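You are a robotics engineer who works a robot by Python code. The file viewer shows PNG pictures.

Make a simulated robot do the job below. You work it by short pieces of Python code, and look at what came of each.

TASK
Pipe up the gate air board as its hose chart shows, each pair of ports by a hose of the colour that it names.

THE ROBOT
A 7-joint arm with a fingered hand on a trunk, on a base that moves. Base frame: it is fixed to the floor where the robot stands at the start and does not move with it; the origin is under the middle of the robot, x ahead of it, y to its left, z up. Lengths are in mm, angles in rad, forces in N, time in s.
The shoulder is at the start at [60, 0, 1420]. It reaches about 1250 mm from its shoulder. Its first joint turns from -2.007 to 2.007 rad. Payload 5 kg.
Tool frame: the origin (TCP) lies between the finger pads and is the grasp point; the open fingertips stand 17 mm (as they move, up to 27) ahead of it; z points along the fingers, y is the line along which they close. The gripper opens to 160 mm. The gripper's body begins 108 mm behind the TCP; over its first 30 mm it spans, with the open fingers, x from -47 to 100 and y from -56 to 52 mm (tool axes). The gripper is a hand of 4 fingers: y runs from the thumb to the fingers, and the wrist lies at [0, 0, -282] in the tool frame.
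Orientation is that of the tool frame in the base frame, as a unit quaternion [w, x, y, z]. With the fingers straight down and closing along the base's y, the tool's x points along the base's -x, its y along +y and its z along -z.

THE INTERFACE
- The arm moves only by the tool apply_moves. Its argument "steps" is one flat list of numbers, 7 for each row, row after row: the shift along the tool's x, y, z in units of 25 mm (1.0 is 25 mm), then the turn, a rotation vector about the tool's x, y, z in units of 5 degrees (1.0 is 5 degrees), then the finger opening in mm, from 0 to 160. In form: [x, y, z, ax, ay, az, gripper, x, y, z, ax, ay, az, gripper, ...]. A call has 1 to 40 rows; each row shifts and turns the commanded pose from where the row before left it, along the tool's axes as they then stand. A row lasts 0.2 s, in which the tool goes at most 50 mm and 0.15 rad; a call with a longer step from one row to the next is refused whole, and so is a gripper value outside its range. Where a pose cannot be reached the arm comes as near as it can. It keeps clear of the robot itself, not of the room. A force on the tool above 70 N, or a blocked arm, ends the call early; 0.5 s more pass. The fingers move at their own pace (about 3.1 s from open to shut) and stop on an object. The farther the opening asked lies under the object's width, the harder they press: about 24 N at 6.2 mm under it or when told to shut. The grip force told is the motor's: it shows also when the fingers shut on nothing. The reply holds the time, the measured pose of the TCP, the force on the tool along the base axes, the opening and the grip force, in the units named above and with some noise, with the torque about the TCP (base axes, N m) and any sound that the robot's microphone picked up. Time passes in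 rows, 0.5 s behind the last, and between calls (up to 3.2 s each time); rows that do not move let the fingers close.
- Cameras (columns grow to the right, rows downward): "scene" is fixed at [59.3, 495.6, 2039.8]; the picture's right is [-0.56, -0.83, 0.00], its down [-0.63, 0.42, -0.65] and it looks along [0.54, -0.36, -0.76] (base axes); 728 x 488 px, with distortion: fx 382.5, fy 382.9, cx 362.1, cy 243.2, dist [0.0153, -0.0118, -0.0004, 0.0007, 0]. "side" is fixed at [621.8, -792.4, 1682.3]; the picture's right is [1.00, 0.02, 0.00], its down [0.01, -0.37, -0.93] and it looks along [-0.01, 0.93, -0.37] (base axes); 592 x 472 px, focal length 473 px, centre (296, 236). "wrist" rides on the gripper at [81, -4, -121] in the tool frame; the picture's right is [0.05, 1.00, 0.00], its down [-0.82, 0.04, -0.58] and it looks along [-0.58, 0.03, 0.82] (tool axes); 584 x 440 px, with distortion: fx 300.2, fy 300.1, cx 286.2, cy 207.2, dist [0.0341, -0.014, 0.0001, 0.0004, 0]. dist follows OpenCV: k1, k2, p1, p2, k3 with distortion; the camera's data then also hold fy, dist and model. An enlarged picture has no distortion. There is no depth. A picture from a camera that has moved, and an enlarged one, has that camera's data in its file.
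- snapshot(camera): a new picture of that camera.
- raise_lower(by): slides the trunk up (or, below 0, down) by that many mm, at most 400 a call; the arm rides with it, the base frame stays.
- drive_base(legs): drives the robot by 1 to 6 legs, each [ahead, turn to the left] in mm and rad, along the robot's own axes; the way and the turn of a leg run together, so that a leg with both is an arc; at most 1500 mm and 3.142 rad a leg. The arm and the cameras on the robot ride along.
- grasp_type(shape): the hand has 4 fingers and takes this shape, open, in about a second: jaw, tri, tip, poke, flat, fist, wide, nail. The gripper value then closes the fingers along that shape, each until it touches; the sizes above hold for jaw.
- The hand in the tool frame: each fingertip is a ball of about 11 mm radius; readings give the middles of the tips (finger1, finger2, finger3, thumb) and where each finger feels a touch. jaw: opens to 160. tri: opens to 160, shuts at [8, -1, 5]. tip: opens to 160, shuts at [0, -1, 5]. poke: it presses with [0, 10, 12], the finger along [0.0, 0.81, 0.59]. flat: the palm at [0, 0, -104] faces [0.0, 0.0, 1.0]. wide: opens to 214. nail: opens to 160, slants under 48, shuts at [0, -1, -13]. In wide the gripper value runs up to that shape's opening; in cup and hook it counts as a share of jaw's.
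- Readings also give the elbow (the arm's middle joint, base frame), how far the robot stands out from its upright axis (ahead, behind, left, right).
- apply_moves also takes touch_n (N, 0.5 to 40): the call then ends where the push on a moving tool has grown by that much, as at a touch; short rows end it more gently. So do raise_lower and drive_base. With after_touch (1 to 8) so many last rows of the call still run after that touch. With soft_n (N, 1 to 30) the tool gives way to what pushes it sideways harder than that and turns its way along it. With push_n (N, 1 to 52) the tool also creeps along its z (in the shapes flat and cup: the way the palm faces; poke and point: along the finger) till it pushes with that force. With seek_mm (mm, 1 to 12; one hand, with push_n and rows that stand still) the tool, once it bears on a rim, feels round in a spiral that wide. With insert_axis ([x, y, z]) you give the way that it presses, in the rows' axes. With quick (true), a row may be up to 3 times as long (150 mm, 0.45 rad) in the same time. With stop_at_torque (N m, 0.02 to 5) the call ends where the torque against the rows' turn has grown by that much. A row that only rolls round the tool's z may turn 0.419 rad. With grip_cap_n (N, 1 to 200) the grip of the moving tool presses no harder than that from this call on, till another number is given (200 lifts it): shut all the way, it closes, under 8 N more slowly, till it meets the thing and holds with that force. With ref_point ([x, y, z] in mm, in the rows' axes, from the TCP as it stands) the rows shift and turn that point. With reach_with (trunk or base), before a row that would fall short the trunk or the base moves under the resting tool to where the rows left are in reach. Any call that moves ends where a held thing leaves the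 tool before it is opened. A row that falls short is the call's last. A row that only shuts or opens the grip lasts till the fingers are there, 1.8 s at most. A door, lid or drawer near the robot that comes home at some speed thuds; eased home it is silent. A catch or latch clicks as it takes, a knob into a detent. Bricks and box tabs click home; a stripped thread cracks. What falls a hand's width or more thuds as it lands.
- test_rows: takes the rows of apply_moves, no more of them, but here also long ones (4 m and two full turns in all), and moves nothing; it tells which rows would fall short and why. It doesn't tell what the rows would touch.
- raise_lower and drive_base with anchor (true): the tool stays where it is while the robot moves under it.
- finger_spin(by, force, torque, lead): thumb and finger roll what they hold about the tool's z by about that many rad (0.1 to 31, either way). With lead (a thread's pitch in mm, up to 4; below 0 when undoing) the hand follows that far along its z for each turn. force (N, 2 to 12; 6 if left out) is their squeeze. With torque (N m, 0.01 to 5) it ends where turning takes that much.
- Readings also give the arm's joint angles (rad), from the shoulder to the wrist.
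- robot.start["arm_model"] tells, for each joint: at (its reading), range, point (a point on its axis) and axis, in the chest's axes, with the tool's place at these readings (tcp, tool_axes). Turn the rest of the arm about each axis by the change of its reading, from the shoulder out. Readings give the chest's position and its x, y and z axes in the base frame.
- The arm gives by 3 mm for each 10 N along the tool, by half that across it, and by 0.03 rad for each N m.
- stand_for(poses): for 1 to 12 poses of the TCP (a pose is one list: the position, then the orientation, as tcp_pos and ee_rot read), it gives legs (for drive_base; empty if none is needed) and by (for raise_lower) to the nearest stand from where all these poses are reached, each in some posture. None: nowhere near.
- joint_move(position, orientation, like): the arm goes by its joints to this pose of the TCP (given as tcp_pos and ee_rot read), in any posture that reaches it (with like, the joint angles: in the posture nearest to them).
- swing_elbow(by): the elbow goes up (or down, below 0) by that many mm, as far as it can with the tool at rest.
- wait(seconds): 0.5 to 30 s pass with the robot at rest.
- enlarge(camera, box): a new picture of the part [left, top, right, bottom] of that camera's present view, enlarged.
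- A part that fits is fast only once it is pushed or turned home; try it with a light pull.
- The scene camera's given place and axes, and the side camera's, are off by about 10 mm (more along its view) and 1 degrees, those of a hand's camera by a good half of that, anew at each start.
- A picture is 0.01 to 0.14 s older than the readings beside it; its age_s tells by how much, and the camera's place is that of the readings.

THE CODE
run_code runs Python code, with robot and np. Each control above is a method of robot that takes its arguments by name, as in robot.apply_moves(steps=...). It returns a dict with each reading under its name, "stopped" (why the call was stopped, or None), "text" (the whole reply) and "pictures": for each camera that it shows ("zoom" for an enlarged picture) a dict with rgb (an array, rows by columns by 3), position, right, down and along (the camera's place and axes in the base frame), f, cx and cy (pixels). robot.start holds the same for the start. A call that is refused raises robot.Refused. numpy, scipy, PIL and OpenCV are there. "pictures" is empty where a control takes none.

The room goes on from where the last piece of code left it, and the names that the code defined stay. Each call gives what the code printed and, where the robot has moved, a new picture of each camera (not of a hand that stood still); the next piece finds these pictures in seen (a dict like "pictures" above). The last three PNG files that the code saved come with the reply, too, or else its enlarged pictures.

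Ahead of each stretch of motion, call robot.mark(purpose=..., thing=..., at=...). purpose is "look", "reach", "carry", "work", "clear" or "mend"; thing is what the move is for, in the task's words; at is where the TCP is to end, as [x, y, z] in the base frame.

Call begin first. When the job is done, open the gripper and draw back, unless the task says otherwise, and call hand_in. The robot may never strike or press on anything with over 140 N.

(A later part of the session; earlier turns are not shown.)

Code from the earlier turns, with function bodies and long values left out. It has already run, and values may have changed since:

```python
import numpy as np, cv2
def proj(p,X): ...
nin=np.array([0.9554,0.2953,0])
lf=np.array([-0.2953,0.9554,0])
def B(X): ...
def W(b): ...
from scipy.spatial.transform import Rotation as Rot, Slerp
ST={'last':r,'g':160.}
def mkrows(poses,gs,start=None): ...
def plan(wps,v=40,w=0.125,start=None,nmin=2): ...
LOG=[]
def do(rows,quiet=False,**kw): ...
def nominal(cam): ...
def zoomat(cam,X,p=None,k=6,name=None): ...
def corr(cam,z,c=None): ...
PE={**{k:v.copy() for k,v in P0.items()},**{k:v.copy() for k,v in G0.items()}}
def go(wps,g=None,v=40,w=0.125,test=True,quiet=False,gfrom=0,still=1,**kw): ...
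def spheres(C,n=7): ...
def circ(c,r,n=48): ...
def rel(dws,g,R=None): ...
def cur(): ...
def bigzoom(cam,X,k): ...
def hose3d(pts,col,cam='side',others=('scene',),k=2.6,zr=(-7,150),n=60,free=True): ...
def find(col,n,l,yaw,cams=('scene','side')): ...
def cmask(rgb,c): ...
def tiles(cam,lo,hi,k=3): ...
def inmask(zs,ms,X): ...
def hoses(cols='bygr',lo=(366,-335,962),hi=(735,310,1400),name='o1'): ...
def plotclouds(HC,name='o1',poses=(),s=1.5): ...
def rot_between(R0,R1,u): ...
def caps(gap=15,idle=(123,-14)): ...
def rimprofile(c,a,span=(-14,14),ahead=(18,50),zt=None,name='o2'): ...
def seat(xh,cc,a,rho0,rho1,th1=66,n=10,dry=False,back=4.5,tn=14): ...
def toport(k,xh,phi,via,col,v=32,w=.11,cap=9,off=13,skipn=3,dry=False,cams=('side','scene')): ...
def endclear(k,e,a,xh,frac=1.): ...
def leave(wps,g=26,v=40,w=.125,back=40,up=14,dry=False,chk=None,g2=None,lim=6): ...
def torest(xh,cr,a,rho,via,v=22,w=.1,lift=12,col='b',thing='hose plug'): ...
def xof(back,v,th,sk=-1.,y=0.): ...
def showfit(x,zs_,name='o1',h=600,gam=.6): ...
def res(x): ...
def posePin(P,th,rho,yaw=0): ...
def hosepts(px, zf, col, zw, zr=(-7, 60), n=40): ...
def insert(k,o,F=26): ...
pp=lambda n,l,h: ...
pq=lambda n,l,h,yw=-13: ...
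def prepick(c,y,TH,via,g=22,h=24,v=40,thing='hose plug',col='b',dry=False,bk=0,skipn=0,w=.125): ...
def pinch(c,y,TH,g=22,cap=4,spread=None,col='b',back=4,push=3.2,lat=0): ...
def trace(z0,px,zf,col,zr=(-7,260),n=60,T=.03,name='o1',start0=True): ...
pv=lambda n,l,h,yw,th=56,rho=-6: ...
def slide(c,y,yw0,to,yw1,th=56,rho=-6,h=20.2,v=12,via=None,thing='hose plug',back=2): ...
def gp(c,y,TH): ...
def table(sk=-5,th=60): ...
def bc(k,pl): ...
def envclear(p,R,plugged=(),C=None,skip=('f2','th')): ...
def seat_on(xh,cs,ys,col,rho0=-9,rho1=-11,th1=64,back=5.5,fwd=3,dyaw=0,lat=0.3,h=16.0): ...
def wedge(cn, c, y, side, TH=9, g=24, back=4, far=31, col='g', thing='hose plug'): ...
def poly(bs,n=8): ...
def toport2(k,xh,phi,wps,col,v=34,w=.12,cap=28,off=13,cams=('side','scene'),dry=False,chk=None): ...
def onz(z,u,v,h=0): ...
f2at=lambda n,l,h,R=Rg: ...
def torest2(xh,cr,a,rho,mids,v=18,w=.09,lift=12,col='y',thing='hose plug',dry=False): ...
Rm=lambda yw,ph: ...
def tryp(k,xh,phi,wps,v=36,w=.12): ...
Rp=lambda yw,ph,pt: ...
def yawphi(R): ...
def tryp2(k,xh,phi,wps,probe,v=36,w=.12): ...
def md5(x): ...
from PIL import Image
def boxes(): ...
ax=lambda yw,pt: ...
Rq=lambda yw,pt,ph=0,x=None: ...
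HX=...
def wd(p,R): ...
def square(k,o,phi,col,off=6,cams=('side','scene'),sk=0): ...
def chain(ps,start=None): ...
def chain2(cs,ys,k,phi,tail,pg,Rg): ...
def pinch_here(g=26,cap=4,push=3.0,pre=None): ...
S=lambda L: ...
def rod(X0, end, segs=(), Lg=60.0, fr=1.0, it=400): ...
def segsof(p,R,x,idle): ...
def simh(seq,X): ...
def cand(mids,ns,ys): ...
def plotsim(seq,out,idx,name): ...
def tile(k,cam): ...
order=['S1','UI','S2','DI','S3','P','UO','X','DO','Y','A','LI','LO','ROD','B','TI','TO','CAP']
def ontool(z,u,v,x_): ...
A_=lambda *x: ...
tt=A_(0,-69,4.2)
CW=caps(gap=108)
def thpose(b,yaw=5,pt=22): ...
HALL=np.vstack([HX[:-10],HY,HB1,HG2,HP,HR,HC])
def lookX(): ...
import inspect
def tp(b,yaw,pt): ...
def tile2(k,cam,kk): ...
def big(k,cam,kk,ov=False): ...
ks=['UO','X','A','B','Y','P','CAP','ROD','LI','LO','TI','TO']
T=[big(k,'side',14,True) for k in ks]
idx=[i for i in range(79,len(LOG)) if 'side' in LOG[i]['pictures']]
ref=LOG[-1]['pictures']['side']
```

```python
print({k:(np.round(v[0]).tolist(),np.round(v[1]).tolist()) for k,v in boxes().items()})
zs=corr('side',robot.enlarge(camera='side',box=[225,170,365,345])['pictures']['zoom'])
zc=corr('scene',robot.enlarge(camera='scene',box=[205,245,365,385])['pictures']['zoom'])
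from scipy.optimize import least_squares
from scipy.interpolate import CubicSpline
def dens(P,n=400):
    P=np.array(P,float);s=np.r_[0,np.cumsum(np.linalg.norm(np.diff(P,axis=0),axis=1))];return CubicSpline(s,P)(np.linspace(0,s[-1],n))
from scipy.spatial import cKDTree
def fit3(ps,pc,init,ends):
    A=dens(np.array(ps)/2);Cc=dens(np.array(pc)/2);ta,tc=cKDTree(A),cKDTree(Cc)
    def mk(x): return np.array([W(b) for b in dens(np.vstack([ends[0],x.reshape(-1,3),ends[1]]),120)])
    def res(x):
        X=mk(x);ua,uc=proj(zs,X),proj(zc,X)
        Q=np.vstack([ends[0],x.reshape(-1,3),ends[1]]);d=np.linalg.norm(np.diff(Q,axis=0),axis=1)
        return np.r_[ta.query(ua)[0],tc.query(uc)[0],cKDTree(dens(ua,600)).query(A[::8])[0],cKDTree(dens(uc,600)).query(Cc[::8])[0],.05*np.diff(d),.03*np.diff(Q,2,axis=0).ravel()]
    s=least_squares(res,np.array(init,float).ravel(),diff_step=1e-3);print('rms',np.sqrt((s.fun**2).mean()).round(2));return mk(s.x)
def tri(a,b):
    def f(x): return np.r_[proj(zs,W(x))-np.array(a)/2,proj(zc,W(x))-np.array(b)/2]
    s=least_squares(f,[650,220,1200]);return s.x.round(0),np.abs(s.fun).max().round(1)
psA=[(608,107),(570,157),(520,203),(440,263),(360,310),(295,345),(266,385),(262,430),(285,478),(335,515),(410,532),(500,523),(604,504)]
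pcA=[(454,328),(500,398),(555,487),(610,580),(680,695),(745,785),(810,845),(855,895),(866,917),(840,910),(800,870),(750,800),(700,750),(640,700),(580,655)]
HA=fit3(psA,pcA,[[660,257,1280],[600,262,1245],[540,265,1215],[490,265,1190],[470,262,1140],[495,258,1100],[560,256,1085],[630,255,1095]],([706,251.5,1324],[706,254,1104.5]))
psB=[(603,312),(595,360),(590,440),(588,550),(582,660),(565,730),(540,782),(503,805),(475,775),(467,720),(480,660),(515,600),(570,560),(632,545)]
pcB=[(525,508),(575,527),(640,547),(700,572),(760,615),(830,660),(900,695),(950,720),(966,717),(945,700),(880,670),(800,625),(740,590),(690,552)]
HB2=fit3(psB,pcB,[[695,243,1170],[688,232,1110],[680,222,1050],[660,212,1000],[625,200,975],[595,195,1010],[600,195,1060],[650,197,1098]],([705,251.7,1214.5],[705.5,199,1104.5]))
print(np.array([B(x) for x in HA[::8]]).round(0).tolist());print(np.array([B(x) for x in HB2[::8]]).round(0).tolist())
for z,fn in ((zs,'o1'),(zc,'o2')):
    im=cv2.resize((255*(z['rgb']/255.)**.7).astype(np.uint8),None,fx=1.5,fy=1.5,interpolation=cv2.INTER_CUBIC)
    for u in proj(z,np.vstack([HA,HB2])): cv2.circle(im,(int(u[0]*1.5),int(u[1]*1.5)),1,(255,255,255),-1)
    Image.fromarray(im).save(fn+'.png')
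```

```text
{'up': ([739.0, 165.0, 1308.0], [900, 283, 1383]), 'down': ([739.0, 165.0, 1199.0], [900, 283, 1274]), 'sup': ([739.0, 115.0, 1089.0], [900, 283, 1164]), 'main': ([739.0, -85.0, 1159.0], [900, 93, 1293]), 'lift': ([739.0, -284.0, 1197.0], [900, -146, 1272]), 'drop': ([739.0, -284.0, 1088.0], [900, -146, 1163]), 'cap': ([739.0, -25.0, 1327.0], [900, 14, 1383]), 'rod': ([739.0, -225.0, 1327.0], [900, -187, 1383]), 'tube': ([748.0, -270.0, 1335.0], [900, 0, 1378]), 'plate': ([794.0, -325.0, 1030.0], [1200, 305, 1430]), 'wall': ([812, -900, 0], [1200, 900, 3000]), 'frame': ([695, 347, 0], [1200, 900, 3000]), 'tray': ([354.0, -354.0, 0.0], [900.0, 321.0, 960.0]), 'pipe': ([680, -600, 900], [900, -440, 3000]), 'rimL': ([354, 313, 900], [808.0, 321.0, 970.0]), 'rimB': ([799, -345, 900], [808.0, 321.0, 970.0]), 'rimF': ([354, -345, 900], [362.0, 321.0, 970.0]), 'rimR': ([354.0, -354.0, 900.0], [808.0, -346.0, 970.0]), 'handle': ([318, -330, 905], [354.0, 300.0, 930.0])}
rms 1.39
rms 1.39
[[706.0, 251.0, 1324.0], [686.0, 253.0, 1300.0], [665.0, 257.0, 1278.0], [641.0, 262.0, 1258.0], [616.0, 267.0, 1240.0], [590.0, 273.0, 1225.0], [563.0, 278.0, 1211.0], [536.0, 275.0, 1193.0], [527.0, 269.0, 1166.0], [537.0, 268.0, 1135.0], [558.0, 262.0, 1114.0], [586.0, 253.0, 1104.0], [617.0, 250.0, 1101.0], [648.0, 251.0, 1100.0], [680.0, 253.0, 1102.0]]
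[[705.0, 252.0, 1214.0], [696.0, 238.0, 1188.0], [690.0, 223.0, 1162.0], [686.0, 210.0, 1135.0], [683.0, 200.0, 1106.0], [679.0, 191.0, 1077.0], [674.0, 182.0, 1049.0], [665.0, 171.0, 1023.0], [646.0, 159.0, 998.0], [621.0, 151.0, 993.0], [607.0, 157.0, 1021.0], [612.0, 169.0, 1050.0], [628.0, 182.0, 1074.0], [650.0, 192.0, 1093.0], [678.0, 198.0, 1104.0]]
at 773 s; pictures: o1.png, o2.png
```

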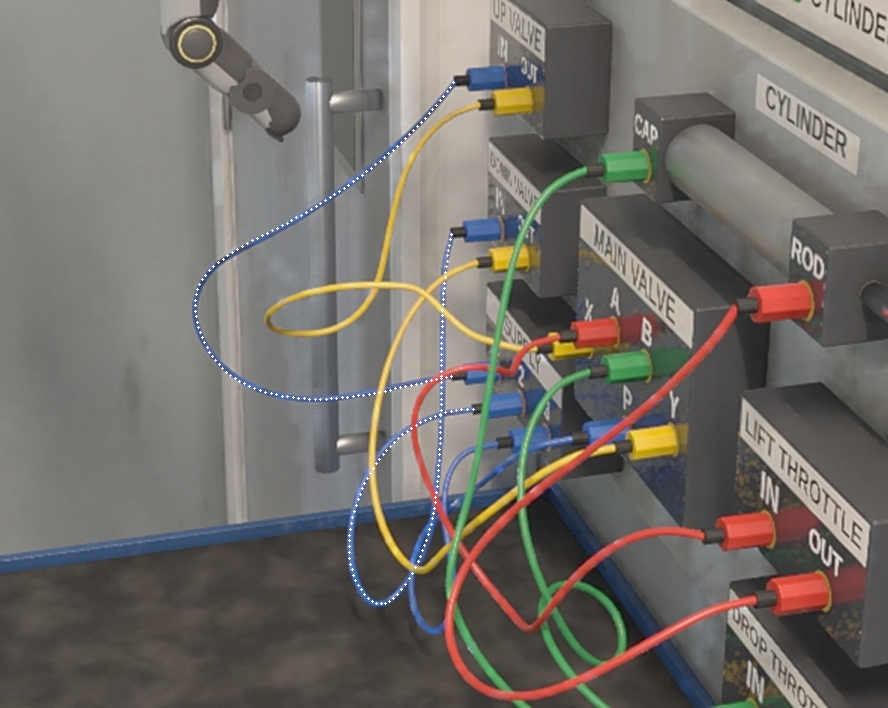

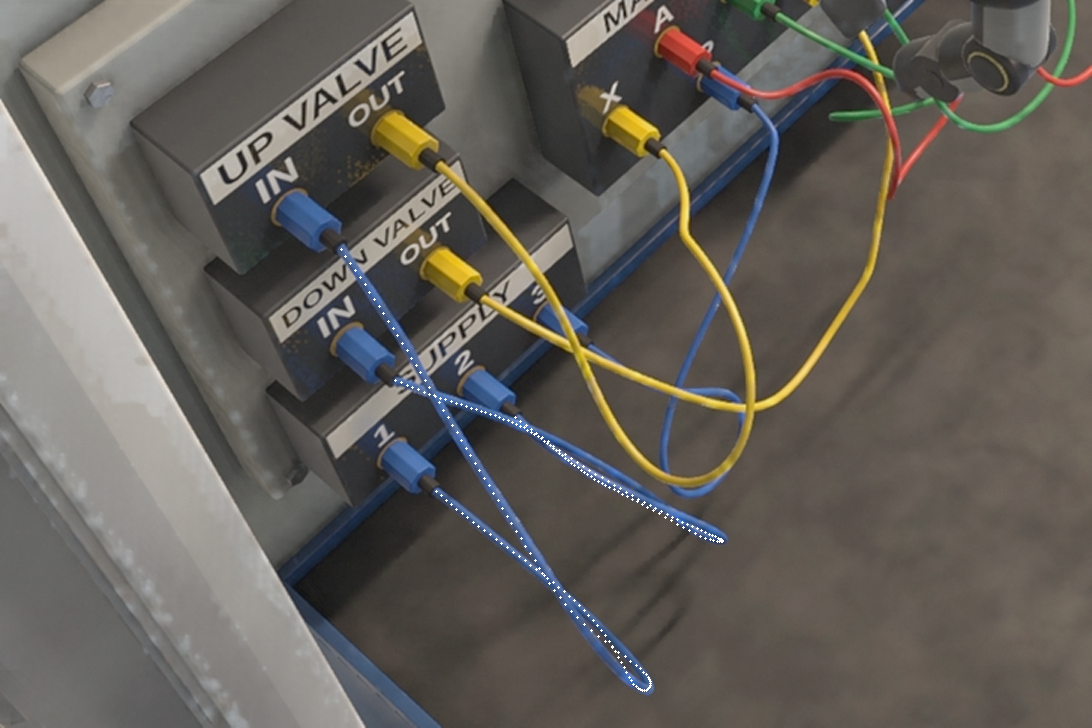

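```python
Hb=np.array([B(x) for x in HALL])
old=(Hb[:,1]>232)  # old trace of the SUPPLY 1 hose
HN=np.vstack([HALL[~old],HA,HB2])
HNx=HN[np.linalg.norm(HN-W([705,251.7,1214.5]),axis=1)>28]
print(old.sum(),HN.shape)
def Rypr(yaw,pt,roll):
    R_=thpose([0,0,0],yaw,pt)[1];return R_@Rot.from_euler('z',roll,degrees=True).as_matrix()
SP=spheres(CW);SPc=np.array([s[1] for s in SP]);SPr=np.array([s[2] for s in SP]);SPn=[s[0] for s in SP]
BX=boxes();LOs=np.array([v[0] for v in BX.values()],float);HIs=np.array([v[1] for v in BX.values()],float);BXn=list(BX)
PL=np.vstack([[PE[k]-nin*d for d in (4,12,18)] for k in order if k!='DI'])
TH=cKDTree(HNx);TP=cKDTree(PL);Mb=np.stack([nin,lf,[0,0,1]])
def cl(p,R,SPc=SPc,SPr=SPr,TH=TH,TP=TP):
    X=p+SPc@R.T;Xb=X@Mb.T
    dh=TH.query(X)[0]-SPr-2.5;dp=TP.query(X)[0]-SPr-10
    db=(np.linalg.norm(np.maximum(0,np.maximum(LOs[None]-Xb[:,None],Xb[:,None]-HIs[None])),axis=2)-SPr[:,None])
    i,j=np.unravel_index(db.argmin(),db.shape)
    return min(dp.min(),db.min()),dh.min(),(SPn[int(dp.argmin())]+'/plug' if dp.min()<db.min() else SPn[i]+'/'+BXn[j]),SPn[int(dh.argmin())]
tgt=W([692.5,251.7,1216])
res_=[]
for yaw in range(-50,56,7):
  for pt in range(-10,66,7):
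    for roll in range(-180,180,10):
        R_=Rypr(yaw,pt,roll);p_=tgt-R_@tt
        a,b,c,d=cl(p_,R_)
        res_.append((min(a,b+8),yaw,pt,roll,round(a,1),round(b,1),c,d,round(wd(p_,R_))))
res_.sort(reverse=True)
for x in res_[:30]: print(x[1:])
print();
for x in [x for x in res_ if abs(x[3])<70][:15]: print(x[1:])
```

```text
48 (664, 3)
(-36, -10, 0, np.float64(33.0), np.float64(17.0), 'f2/plug', 'th', 703)
(-43, 4, 20, np.float64(34.7), np.float64(17.0), 'th/down', 'th', 680)
(-43, 4, 10, np.float64(29.5), np.float64(17.0), 'f2/plug', 'th', 689)
(-43, -3, 20, np.float64(34.7), np.float64(17.0), 'th/down', 'th', 697)
(-43, -3, 10, np.float64(34.7), np.float64(17.0), 'th/down', 'th', 706)
(-43, -10, 10, np.float64(34.7), np.float64(17.0), 'th/down', 'th', 723)
(-43, -10, 0, np.float64(29.6), np.float64(17.0), 'f1/frame', 'th', 733)
(-50, 32, 170, np.float64(34.7), np.float64(17.0), 'th/down', 'th', 717)
(-50, 32, -180, np.float64(34.7), np.float64(17.0), 'th/down', 'th', 729)
(-50, 25, 70, np.float64(34.7), np.float64(17.0), 'th/down', 'th', 647)
(-50, 25, 60, np.float64(34.7), np.float64(17.0), 'th/down', 'th', 648)
(-50, 25, 50, np.float64(34.7), np.float64(17.0), 'th/down', 'th', 651)
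(-50, 25, -180, np.float64(32.8), np.float64(17.0), 'f3/frame', 'th', 745)
(-50, 18, 70, np.float64(34.7), np.float64(17.0), 'th/down', 'th', 661)
(-50, 18, 60, np.float64(34.7), np.float64(17.0), 'th/down', 'th', 661)
(-50, 18, 50, np.float64(34.7), np.float64(17.0), 'th/down', 'th', 663)
(-50, 18, 40, np.float64(28.1), np.float64(17.0), 'cam/frame', 'th', 668)
(-50, 11, 60, np.float64(34.7), np.float64(17.0), 'th/down', 'th', 677)
(-50, 11, 50, np.float64(34.7), np.float64(17.0), 'th/down', 'th', 678)
(-50, 11, 40, np.float64(34.7), np.float64(17.0), 'th/down', 'th', 682)
(-50, 4, 50, np.float64(34.7), np.float64(17.0), 'th/down', 'th', 695)
(-50, 4, 40, np.float64(34.7), np.float64(17.0), 'th/down', 'th', 698)
(-50, 4, 30, np.float64(34.7), np.float64(17.0), 'th/down', 'th', 704)
(-50, -3, 40, np.float64(34.7), np.float64(17.0), 'th/down', 'th', 716)
(-50, -3, 30, np.float64(34.7), np.float64(17.0), 'th/down', 'th', 721)
(-50, -3, 20, np.float64(30.0), np.float64(17.0), 'cam/frame', 'th', 728)
(-50, -10, 30, np.float64(34.7), np.float64(17.0), 'th/down', 'th', 739)
(-50, -10, 20, np.float64(34.7), np.float64(17.0), 'th/down', 'th', 746)
(-43, 4, 30, np.float64(34.7), np.float64(17.0), 'th/down', 'f2', 673)
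(-43, 4, 40, np.float64(34.7), np.float64(16.6), 'th/down', 'th', 668)

(-36, -10, 0, np.float64(33.0), np.float64(17.0), 'f2/plug', 'th', 703)
(-43, 4, 20, np.float64(34.7), np.float64(17.0), 'th/down', 'th', 680)
(-43, 4, 10, np.float64(29.5), np.float64(17.0), 'f2/plug', 'th', 689)
(-43, -3, 20, np.float64(34.7), np.float64(17.0), 'th/down', 'th', 697)
(-43, -3, 10, np.float64(34.7), np.float64(17.0), 'th/down', 'th', 706)
(-43, -10, 10, np.float64(34.7), np.float64(17.0), 'th/down', 'th', 723)
(-43, -10, 0, np.float64(29.6), np.float64(17.0), 'f1/frame', 'th', 733)
(-50, 25, 60, np.float64(34.7), np.float64(17.0), 'th/down', 'th', 648)
(-50, 25, 50, np.float64(34.7), np.float64(17.0), 'th/down', 'th', 651)
(-50, 18, 60, np.float64(34.7), np.float64(17.0), 'th/down', 'th', 661)
(-50, 18, 50, np.float64(34.7), np.float64(17.0), 'th/down', 'th', 663)
(-50, 18, 40, np.float64(28.1), np.float64(17.0), 'cam/frame', 'th', 668)
(-50, 11, 60, np.float64(34.7), np.float64(17.0), 'th/down', 'th', 677)
(-50, 11, 50, np.float64(34.7), np.float64(17.0), 'th/down', 'th', 678)
(-50, 11, 40, np.float64(34.7), np.float64(17.0), 'th/down', 'th', 682)
at 773 s; pictures: none, as the robot has not moved
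```

```python
for yw in range(-43,36,7):
    c=[x for x in res_ if x[1]==yw][:4]
    print(yw,[(x[2],x[3],float(x[4]),float(x[5]),x[6],x[7]) for x in c])
```

```text
-43 [(4, 20, 34.7, 17.0, 'th/down', 'th'), (4, 10, 29.5, 17.0, 'f2/plug', 'th'), (-3, 20, 34.7, 17.0, 'th/down', 'th'), (-3, 10, 34.7, 17.0, 'th/down', 'th')]
-36 [(-10, 0, 33.0, 17.0, 'f2/plug', 'th'), (-3, 10, 34.2, 15.4, 'f2/plug', 'th'), (-3, 0, 21.3, 17.0, 'f2/plug', 'th'), (4, 10, 27.6, 13.2, 'f2/plug', 'th')]
-29 [(-10, 0, 33.7, 10.5, 'f2/plug', 'palm'), (-3, 0, 21.5, 7.9, 'f2/plug', 'th'), (-10, -10, 13.0, 13.9, 'f1/frame', 'th'), (-3, 10, 33.0, 4.7, 'f2/plug', 'th')]
-22 [(-10, -10, 20.8, 2.9, 'f1/frame', 'th'), (-3, -10, 17.5, 0.1, 'f1/frame', 'th'), (-10, 0, 34.3, -1.5, 'f2/plug', 'th'), (4, -170, 17.0, -1.8, 'f3/frame', 'cam')]
-15 [(-10, 60, 34.7, -0.8, 'th/down', 'f3'), (-10, 50, 34.7, -1.8, 'th/down', 'th'), (-3, 60, 34.7, -4.4, 'th/down', 'th'), (-10, -20, 13.0, -4.7, 'f1/frame', 'th')]
-8 [(-10, 40, 34.7, 4.6, 'th/down', 'th'), (-3, 50, 34.7, 1.9, 'th/down', 'th'), (-10, 30, 34.7, 0.9, 'th/down', 'th'), (-3, 40, 32.5, -0.3, 'f2/plug', 'th')]
-1 [(-10, 20, 32.6, 7.8, 'f2/plug', 'th'), (-10, 30, 29.2, 5.0, 'f2/plug', 'palm'), (-3, 40, 24.9, 4.6, 'f2/plug', 'palm'), (4, 50, 32.0, 4.3, 'f2/up', 'th')]
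6 [(-10, 10, 34.7, 14.8, 'th/down', 'palm'), (-3, 10, 25.0, 11.3, 'f2/plug', 'th'), (-10, 0, 34.7, 11.0, 'th/down', 'palm'), (-3, 0, 21.9, 8.7, 'f2/plug', 'th')]
13 [(-3, -10, 29.9, 15.6, 'f2/plug', 'th'), (-3, 10, 23.1, 14.5, 'f2/plug', 'th'), (-3, 0, 21.8, 15.4, 'f2/plug', 'th'), (-3, -20, 34.7, 13.5, 'th/down', 'th')]
20 [(32, -100, 34.7, 9.4, 'th/down', 'th'), (32, -90, 34.7, 9.0, 'th/down', 'th'), (4, -10, 23.2, 8.9, 'f2/plug', 'th'), (32, -80, 23.1, 8.8, 'f2/frame', 'th')]
27 [(46, -110, 34.7, 9.9, 'th/down', 'th'), (46, -100, 34.7, 9.7, 'th/down', 'th'), (46, -90, 34.7, 9.5, 'th/down', 'th'), (46, -80, 34.7, 9.2, 'th/down', 'th')]
34 [(53, -110, 34.7, 9.1, 'th/down', 'th'), (53, -100, 34.7, 9.0, 'th/down', 'th'), (53, -90, 34.7, 8.8, 'th/down', 'th'), (53, -80, 34.7, 8.7, 'th/down', 'th')]
at 773 s; pictures: none, as the robot has not moved
```

```python
psC=[(640,140),(595,158),(560,195),(535,255),(518,325),(505,385),(480,420),(440,440),(400,446),(366,437),(358,420),(385,398),(440,384),(500,380),(550,385),(585,412),(625,445),(670,461),(715,465)]
pcC=[(586,219),(640,270),(700,345),(750,425),(780,490),(810,555),(850,612),(890,637),(935,638),(980,610),(1001,550),(997,480),(975,405),(940,350),(915,315),(911,265),(903,225),(883,203)]
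HC_=fit3(psC,pcC,[[670,195,1300],[650,190,1250],[635,185,1200],[590,165,1195],[565,130,1215],[590,100,1240],[640,90,1240],[675,80,1215]],([706.5,195.5,1324.7],[706.5,72,1204.5]))
psD=[(637,350),(595,370),(560,405),(530,455),(507,520),(498,590),(498,650),(508,710),(530,745),(560,761),(600,735),(660,685),(720,642),(780,608),(820,597)]
pcD=[(643,399),(700,432),(770,470),(850,503),(930,532),(1000,543),(1050,525),(1090,475),(1130,415),(1160,360),(1172,290),(1186,210),(1178,130),(1152,45)]
print(np.array([B(x) for x in HC_[::8]]).round(0).tolist())
keep=~old & (cKDTree(HC_).query(HALL)[0]>0)  
print({k:(len(globals()[k]),B(globals()[k][0]).round(0),B(globals()[k][-1]).round(0)) for k in ['HY','HG','HX','HB1','HP','HR','HG2','HT']})
for z,fn in ((zs,'o1'),(zc,'o2')):
    im=cv2.resize((255*(z['rgb']/255.)**.7).astype(np.uint8),None,fx=1.5,fy=1.5,interpolation=cv2.INTER_CUBIC)
    for u in proj(z,HC_): cv2.circle(im,(int(u[0]*1.5),int(u[1]*1.5)),1,(255,0,255),-1)
    Image.fromarray(im).save(fn+'.png')
```

```text
rms 0.87
[[706.0, 196.0, 1325.0], [678.0, 194.0, 1313.0], [660.0, 193.0, 1291.0], [650.0, 191.0, 1262.0], [643.0, 191.0, 1230.0], [634.0, 192.0, 1200.0], [614.0, 196.0, 1179.0], [584.0, 195.0, 1177.0], [562.0, 181.0, 1194.0], [562.0, 159.0, 1214.0], [582.0, 139.0, 1230.0], [611.0, 126.0, 1237.0], [639.0, 116.0, 1233.0], [660.0, 100.0, 1220.0], [681.0, 82.0, 1206.0]]
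{'HY': (88, array([ 704.,  196., 1215.]), array([ 704.,  -64., 1204.])), 'HG': (70, array([ 707.,  -22., 1232.]), array([ 673., -178., 1109.])), 'HX': (104, array([ 700.,  196., 1325.]), array([ 704.,   72., 1204.])), 'HB1': (48, array([ 706.,  254., 1104.]), array([ 706.,  255., 1325.])), 'HP': (30, array([ 705.,    4., 1177.]), array([ 656.,  149., 1039.])), 'HR': (76, array([ 704.,   29., 1230.]), array([ 704., -186., 1214.])), 'HG2': (86, array([ 707.,  -22., 1232.]), array([ 704., -185., 1104.])), 'HT': (48, array([ 680., -245., 1102.]), array([ 470., -110.,  965.]))}
at 773 s; pictures: o1.png, o2.png
```

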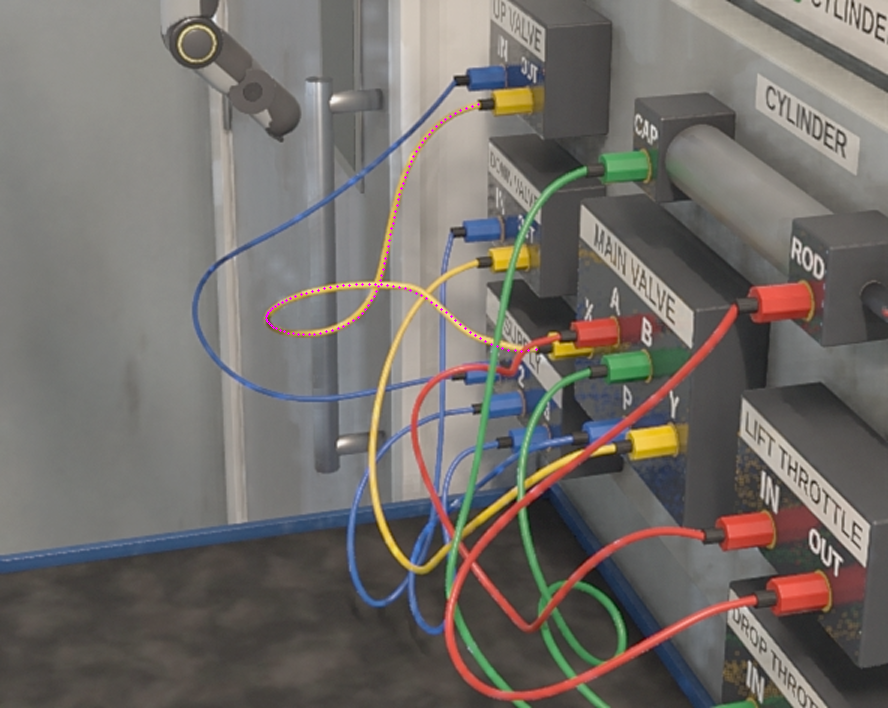

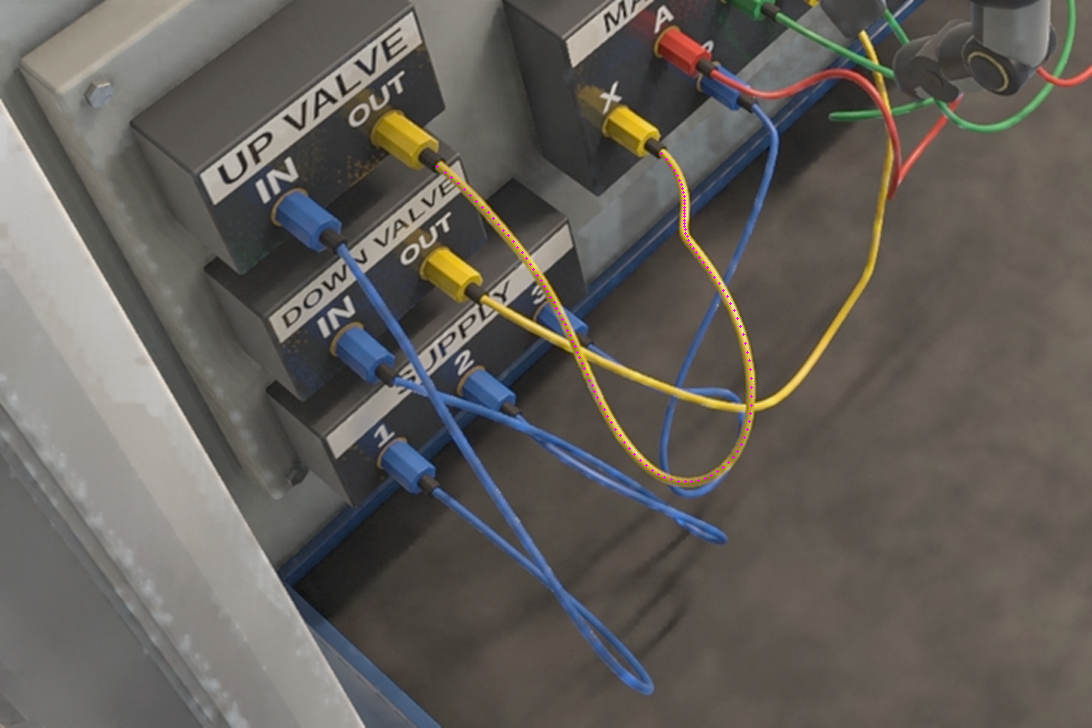

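```python
isX=cKDTree(HX).query(HALL)[0]<.01
HN=np.vstack([HALL[~old&~isX],HA,HB2,HC_]);HNx=HN[np.linalg.norm(HN-W([705,251.7,1214.5]),axis=1)>36];TH=cKDTree(HNx)
def cl2(p,R): return cl(p,R,TH=TH)
rs=[]
for yaw in range(0,22,2):
  for pt in range(-12,10,2):
    for roll in range(-25,26,5):
        R_=Rypr(yaw,pt,roll);p_=tgt-R_@tt;a,b,c,d=cl2(p_,R_);rs.append((round(float(min(a-5,b)),1),yaw,pt,roll,round(float(a),1),round(float(b),1),c,d))
rs.sort(reverse=True)
for x in rs[:12]: print(x)
for x in [x for x in rs if x[2]>=0][:5]: print(x)
```

```text
(22.4, 16, -6, -5, 30.2, 22.4, 'f2/plug', 'th')
(21.9, 16, -4, -5, 26.9, 22.4, 'f2/plug', 'th')
(21.9, 16, -6, -10, 34.7, 21.9, 'th/down', 'th')
(21.8, 14, -6, 0, 27.2, 21.8, 'f2/plug', 'th')
(21.3, 14, -8, -5, 33.6, 21.3, 'f2/plug', 'th')
(21.1, 18, 0, -10, 27.0, 21.1, 'f2/plug', 'th')
(21.1, 16, -4, -10, 32.1, 21.1, 'f2/plug', 'th')
(20.9, 18, 0, -15, 34.5, 20.9, 'f2/plug', 'th')
(20.7, 18, -2, -10, 29.6, 20.7, 'f2/plug', 'th')
(20.6, 18, -2, -15, 34.7, 20.6, 'th/down', 'th')
(20.5, 18, -4, -5, 27.1, 20.5, 'f2/plug', 'th')
(20.5, 16, -8, -10, 34.7, 20.5, 'th/down', 'palm')
(21.1, 18, 0, -10, 27.0, 21.1, 'f2/plug', 'th')
(20.9, 18, 0, -15, 34.5, 20.9, 'f2/plug', 'th')
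(20.3, 18, 2, -15, 32.5, 20.3, 'f2/plug', 'th')
(20.0, 18, 0, -20, 34.7, 20.0, 'th/down', 'th')
(19.6, 18, 2, -10, 24.6, 21.2, 'f2/plug', 'th')
at 773 s; pictures: none, as the robot has not moved
```

```python
def thp(b,yaw,pt,roll):
    R_=Rypr(yaw,pt,roll);return W(b)-R_@tt,R_
p,R=cur();print(B(p).round(1))
qD=thp([682,249.5,1216.5],16,-2,-9)
def evalpath(wp,start=None,v=35,w=0.11,pr=False):
    ps=plan(wp,v=v,w=w,start=start);m=1e9
    fine=plan(wp,v=8,w=0.03,start=start)
    for a,b in fine:
        s,h,c,d=cl2(a,b);m=min(m,s-5,h)
    if pr:
        for a,b in ps:
            s,h,c,d=cl2(a,b);print(B(a+b@tt).round(0),round(wd(a,b)),round(s,1),c,round(h,1),d)
    return m,ps
best=[]
for n1,l1,z1,pt1 in [(n1,l1,z1,pt1) for n1 in (570,590) for l1 in (190,210) for z1 in (1290,1310) for pt1 in (8,16)]:
    for n2,l2,z2 in [(625,230,1232),(630,232,1225),(615,228,1236),(640,236,1220)]:
        wp=[thp([n1,l1,z1],14,pt1,-7),thp([n2,l2,z2],16,0,-9),qD]
        best.append((round(evalpath(wp,start=(p,R))[0],1),n1,l1,z1,pt1,n2,l2,z2))
best.sort(reverse=True);print(best[:8])
_,n1,l1,z1,pt1,n2,l2,z2=best[0]
wpD=[thp([n1,l1,z1],14,pt1,-7),thp([n2,l2,z2],16,0,-9),qD]
m,psD_=evalpath(wpD,start=(p,R),pr=True)
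print(robot.test_rows(steps=mkrows(psD_,[110]*len(psD_),start=(p,R)))['text'])
```

```text
[ 597.6   50.1 1422.4]
[(np.float64(23.2), 590, 210, 1310, 16, 640, 236, 1220), (np.float64(23.2), 590, 210, 1310, 16, 630, 232, 1225), (np.float64(23.2), 590, 210, 1310, 16, 625, 230, 1232), (np.float64(23.2), 590, 210, 1310, 8, 640, 236, 1220), (np.float64(23.2), 590, 210, 1310, 8, 630, 232, 1225), (np.float64(23.2), 590, 210, 1310, 8, 625, 230, 1232), (np.float64(23.2), 590, 210, 1290, 16, 640, 236, 1220), (np.float64(23.2), 590, 210, 1290, 16, 630, 232, 1225)]
[ 546.   58. 1375.] 366 114.3 f2/cap 128.9 f2
[ 546.   83. 1370.] 353 124.9 f3/wall 138.0 th
[ 549.  114. 1363.] 341 122.9 f2/up 122.9 th
[ 555.  141. 1353.] 336 120.1 f2/up 111.1 th
[ 563.  164. 1343.] 337 120.5 f2/up 99.6 th
[ 573.  185. 1331.] 344 114.6 f1/frame 82.7 th
[ 583.  201. 1318.] 356 104.7 f1/frame 68.0 th
[ 595.  215. 1302.] 374 101.2 f1/frame 54.9 th
[ 609.  224. 1265.] 411 99.1 f2/plug 34.0 th
[ 628.  231. 1228.] 457 76.4 f2/plug 25.0 th
[ 652.  241. 1218.] 492 59.2 f2/plug 24.7 th
[ 674.  247. 1217.] 512 41.5 f2/plug 25.8 th
[ 682.  249. 1216.] 519 35.8 f2/plug 23.2 th
would fall short: row 2, 3, 4, 5, 6, 7, 8, 9, 10 (row 2: joint 4 at its end (1 is at the shoulder); short by 8.0 mm and 0.017 rad; another posture of the arm reaches the last pose; with reach_with the robot looks for a place from which the rows are in reach)
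fingertips at the last pose, as now bent (base frame): [[524.0, 478.0, 1398.0], [562.0, 457.0, 1347.0], [554.0, 428.0, 1410.0], [575.0, 441.0, 1215.0]]
at 773 s; pictures: scene, wrist, side
```

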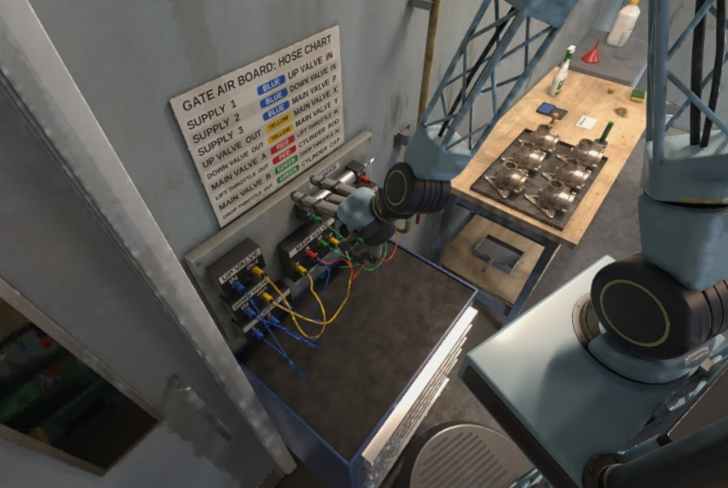

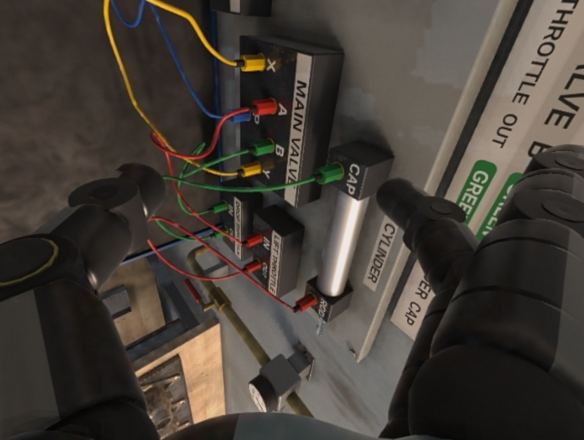

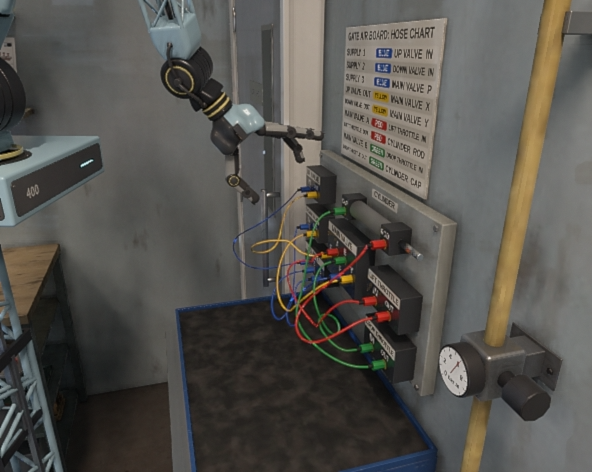

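```python
nail=np.array([0,-9.2,12.4])
rs=[]
for yaw in range(6,22,2):
  for pt in range(-8,12,2):
    for roll in range(-25,16,5):
        R_=Rypr(yaw,pt,roll);p_=W([706,251.7,1217])-R_@(tt+nail);a,b,c,d=cl2(p_,R_);rs.append((round(float(min(a-5,b)),1),yaw,pt,roll,round(float(a),1),round(float(b),1),c,d))
rs.sort(reverse=True)
for x in rs[:6]: print(x)
for x in [x for x in rs if x[1]<=12][:4]: print(x)
def nlp(b,yaw,pt,roll):
    R_=Rypr(yaw,pt,roll);return W(b)-R_@(tt+nail),R_
qD=nlp([694,250,1217.5],15,0,-5);print(B(qD[0]+qD[1]@tt).round(1))
wpD=[thp([590,135,1345],7,37,-2),thp([612,218,1295],13,14,-4),thp([638,232,1236],15,1,-5),qD]
m,psD_=evalpath(wpD,start=(p,R),pr=True);print(m)
print(robot.test_rows(steps=mkrows(psD_,[110]*len(psD_),start=(p,R)))['text'])
```

```text
(22.7, 14, -8, 0, 34.4, 22.7, 'th/down', 'th')
(22.4, 14, -6, 5, 32.4, 22.4, 'f2/plug', 'th')
(22.1, 14, -4, 5, 29.3, 22.1, 'f2/plug', 'th')
(22.0, 14, -2, 10, 28.9, 22.0, 'f2/plug', 'th')
(21.9, 14, -6, 0, 32.3, 21.9, 'f2/plug', 'th')
(21.7, 14, -4, 10, 30.9, 21.7, 'f2/plug', 'palm')
(21.3, 12, -8, 5, 34.3, 21.3, 'th/down', 'palm')
(20.5, 12, -4, 10, 31.7, 20.5, 'f2/plug', 'th')
(20.4, 12, -6, 10, 33.6, 20.4, 'f2/plug', 'palm')
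(20.4, 12, -6, 5, 32.6, 20.4, 'f2/plug', 'th')
[ 681.8  247.6 1226.7]
[ 551.   58. 1374.] 371 110.2 f2/cap 126.3 f2
[ 563.   84. 1365.] 370 107.4 f3/wall 128.0 th
[ 579.  115. 1354.] 371 95.3 f2/up 106.6 th
[ 593.  141. 1342.] 372 83.7 f2/up 84.3 th
[ 601.  168. 1330.] 372 84.2 f2/up 61.2 th
[ 604.  193. 1317.] 375 88.7 f2/up 48.4 th
[ 608.  212. 1303.] 385 91.9 f1/frame 42.4 th
[ 618.  222. 1281.] 406 90.0 f2/up 33.7 th
[ 630.  228. 1247.] 443 79.0 f2/plug 22.3 th
[ 649.  237. 1231.] 476 61.9 f2/plug 21.8 th
[ 673.  245. 1227.] 499 40.7 f2/plug 20.9 th
[ 682.  248. 1227.] 507 34.2 f2/plug 21.1 th
20.110688607476874
every row is in reach
fingertips at the last pose, as now bent (base frame): [[537.0, 470.0, 1413.0], [572.0, 450.0, 1358.0], [568.0, 418.0, 1420.0], [576.0, 439.0, 1225.0]]
at 773 s; pictures: scene, wrist, side
```

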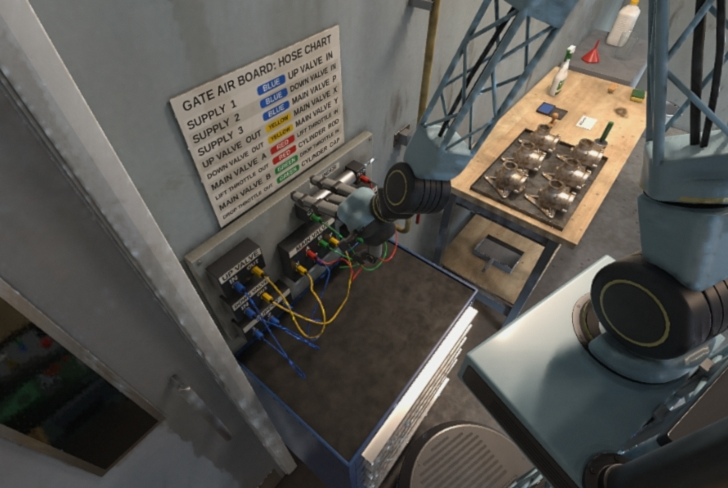

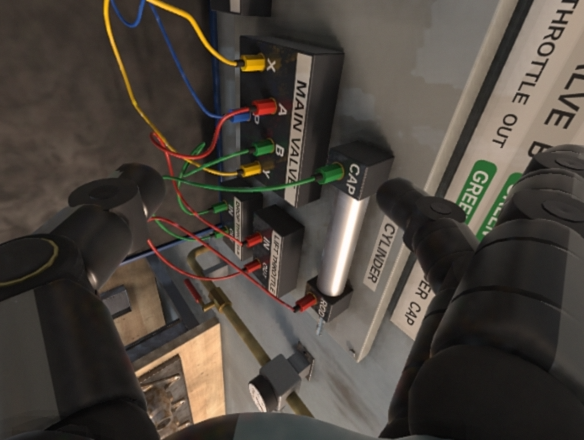

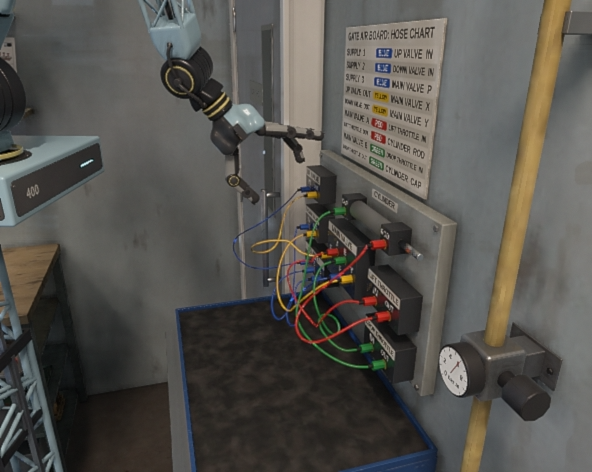

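```python
def lookK(k):
    p,R=cur();tt_=np.array(ST['last']['fingertips'][3]);print('thumb',B(p+R@tt_).round(1),'nail',B(p+R@(tt_+nail)).round(1),tt_)
    for cam,kk in (('side',14),('wrist',3.5),('scene',12)):
        z=zoomat(cam,PE[k]+W([-32,0,5]),corr(cam,nominal(cam)),k=kk)
        if z is None: continue
        z=corr(cam,z);im=(255*(z['rgb']/255.)**.7).astype(np.uint8);im=cv2.resize(im,None,fx=1.5,fy=1.5,interpolation=cv2.INTER_CUBIC)
        for c_,r_ in ((PE[k],9.5),(PE[k]-nin*23.7,8.3),(PE[k]-nin*33.7,4.2)):
            for u in proj(z,circ(c_,r_))[::2]*1.5-.5: cv2.circle(im,(int(round(u[0])),int(round(u[1]))),1,(255,255,255),-1)
        for q_ in (tt_,tt_+nail+[7.5,0,0],tt_+nail-[7.5,0,0]):
            u=proj(z,p+R@q_)*1.5;cv2.circle(im,(int(u[0]),int(u[1])),3,(0,255,0),-1)
        Image.fromarray(im).save({'side':'o1','wrist':'o2','scene':'o3'}[cam]+'.png')
robot.mark(purpose='mend',thing='blue plug in DOWN VALVE IN',at=[float(x) for x in qD[0]])
r=go(wpD,g=110,v=30,w=0.1)
lookK('DI')
```

```text
stopped: None | B [ 675.4  254.7 1292.7]
{'time': 775.9, 'tcp_pos': [569.0, 444.1, 1292.7], 'ft_force': [-1.2, -0.2, 0.2], 'wrist_torque': [-0.05, -0.02, 0.05], 'width': 109.8, 'grasp_force': 0.1, 'fingertips': [[29.8, 123.7, -13.5], [-0.1, 65.7, 6.0], [-29.3, 124.4, -15.1], [0.3, -67.7, 2.8]], 'joint angles': [-0.37, 1.292, 0.41, 2.211, -0.072, -1.874, -0.508], 'elbow': [511.9, 195.5, 1708.9]}
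["joints allow a turn about the tool's z of: [2.793, -3.84]", 'stops so far: 1, the hardest at 77 N']
err [-0.8  2.4 -2.7] [-0.34  0.1   0.05]
thumb [ 677.9  248.3 1224.6] nail [ 690.1  250.7 1215.4] [  0.3 -67.7   2.8]
at 776 s; pictures: scene, wrist, side, o1.png, o2.png, o3.png
```

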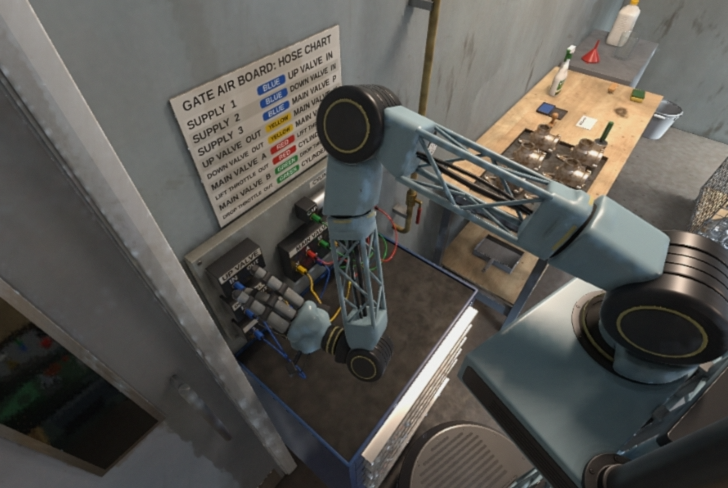

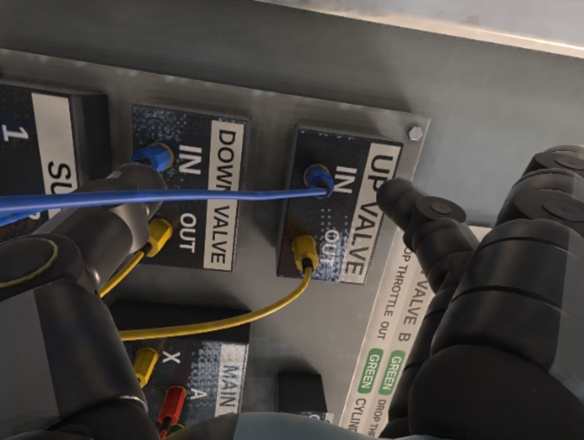

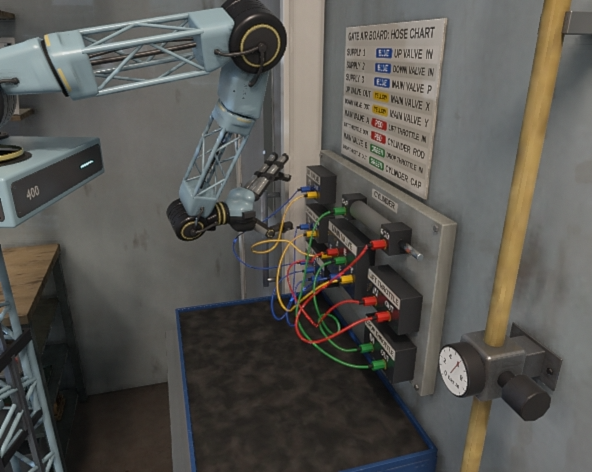

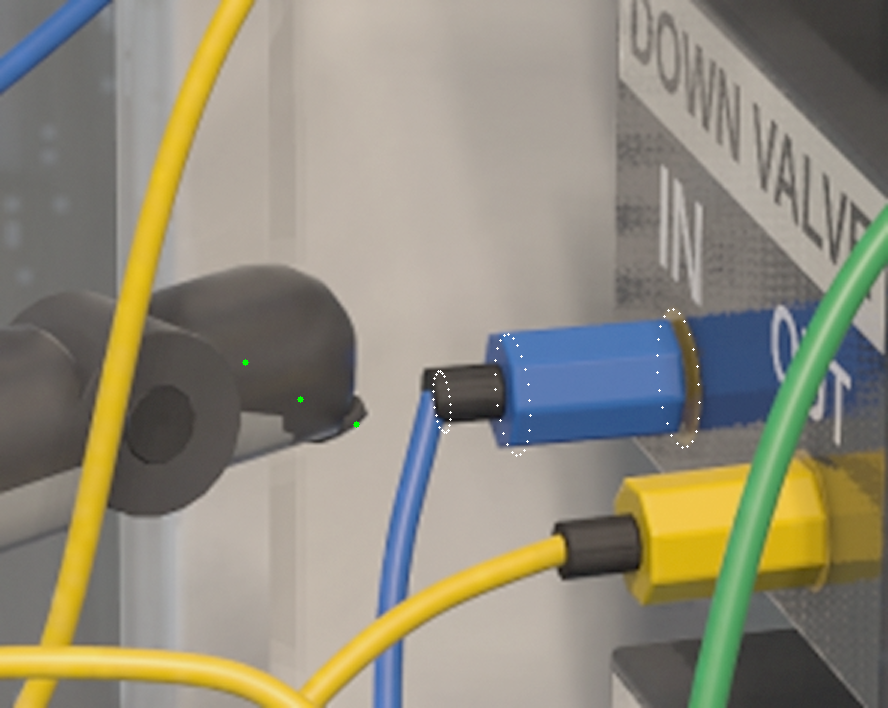

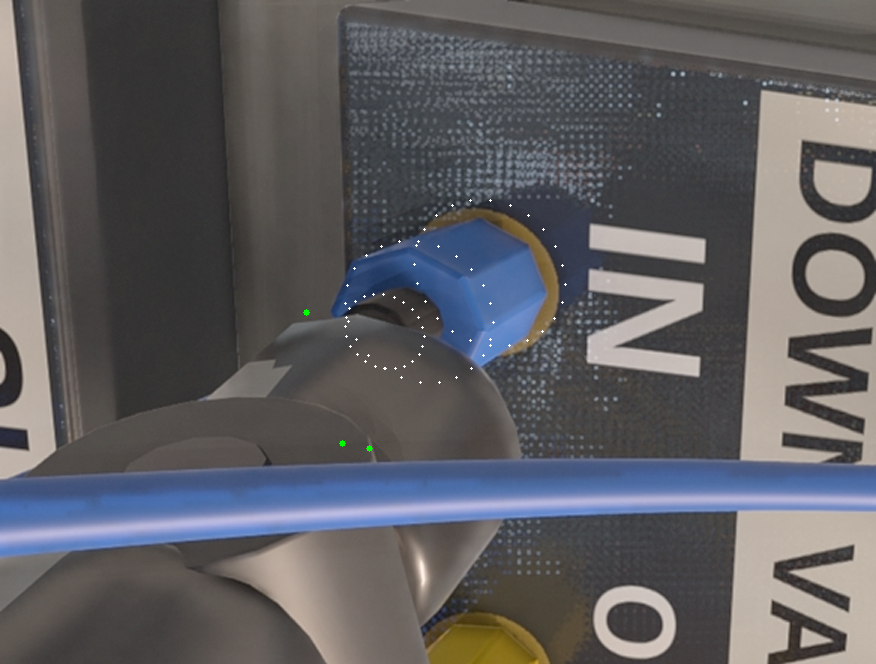

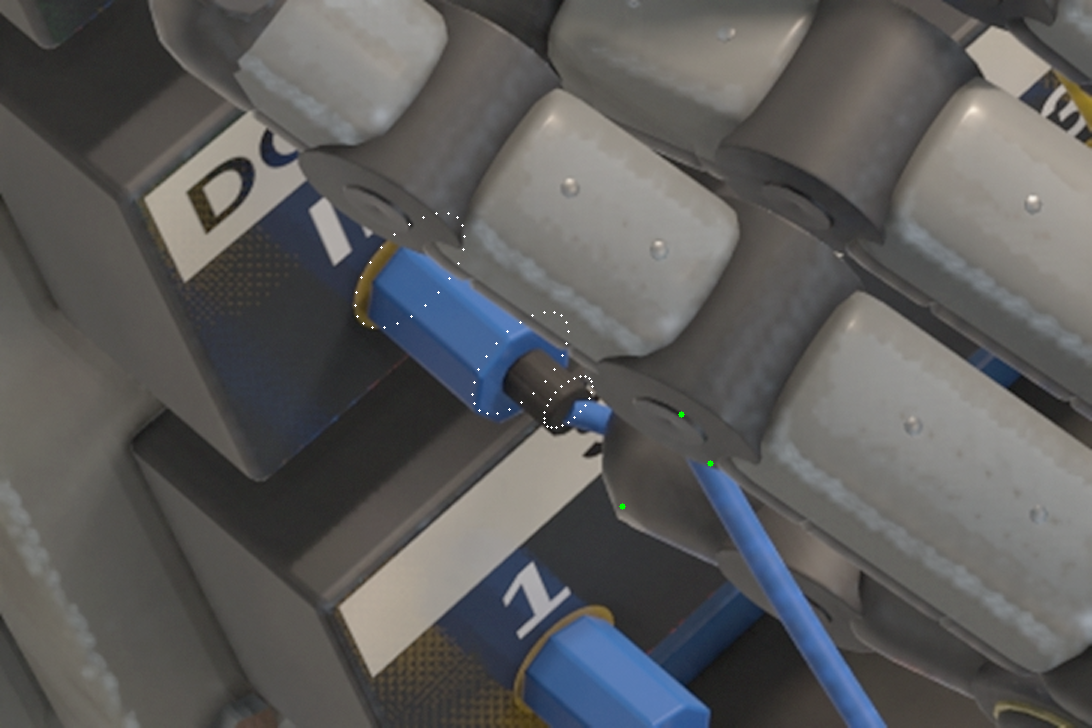

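```python
p,R=cur()
robot.mark(purpose='mend',thing='blue plug in DOWN VALVE IN',at=[float(x) for x in p+W([16,1,1])])
r=do(rel([[4,.5,.6],[4,.5,.6],[2,0,0]]+[[1.2,0,0]]*7,110),touch_n=2.5)
print(B(r['ft_force']).round(1))
lookK('DI')
```

```text
stopped: stopped in row 8: the force on the tool changed by as much as was asked; the commanded pose now lies on the row's line, as far along as the tool got | B [ 688.4  254.9 1294.4]
{'time': 778.0, 'tcp_pos': [581.4, 448.2, 1294.4], 'ft_force': [-0.7, -0.6, 1.1], 'wrist_torque': [0.01, 0.0, 0.03], 'width': 110.0, 'grasp_force': 0.0, 'fingertips': [[29.8, 123.7, -13.5], [-0.1, 65.7, 6.0], [-29.3, 124.4, -15.1], [0.3, -67.7, 2.8]], 'joint angles': [-0.365, 1.279, 0.408, 2.194, -0.072, -1.841, -0.503], 'elbow': [509.3, 190.4, 1713.7]}
['touch: [-, -, -, [2.3, -76.2, 17.1]]', "joints allow a turn about the tool's z of: [2.793, -3.84]", 'stops so far: 1, the hardest at 77 N', "stopped in row 8: the force on the tool changed by as much as was asked; the commanded pose now lies on the row's line, as far along as the tool got"]
[-0.8 -0.4  1.1]
thumb [ 692.1  248.5 1225.9] nail [ 704.2  250.9 1216.6] [  0.3 -67.7   2.8]
at 778 s; pictures: scene, wrist, side, o1.png, o2.png, o3.png
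```

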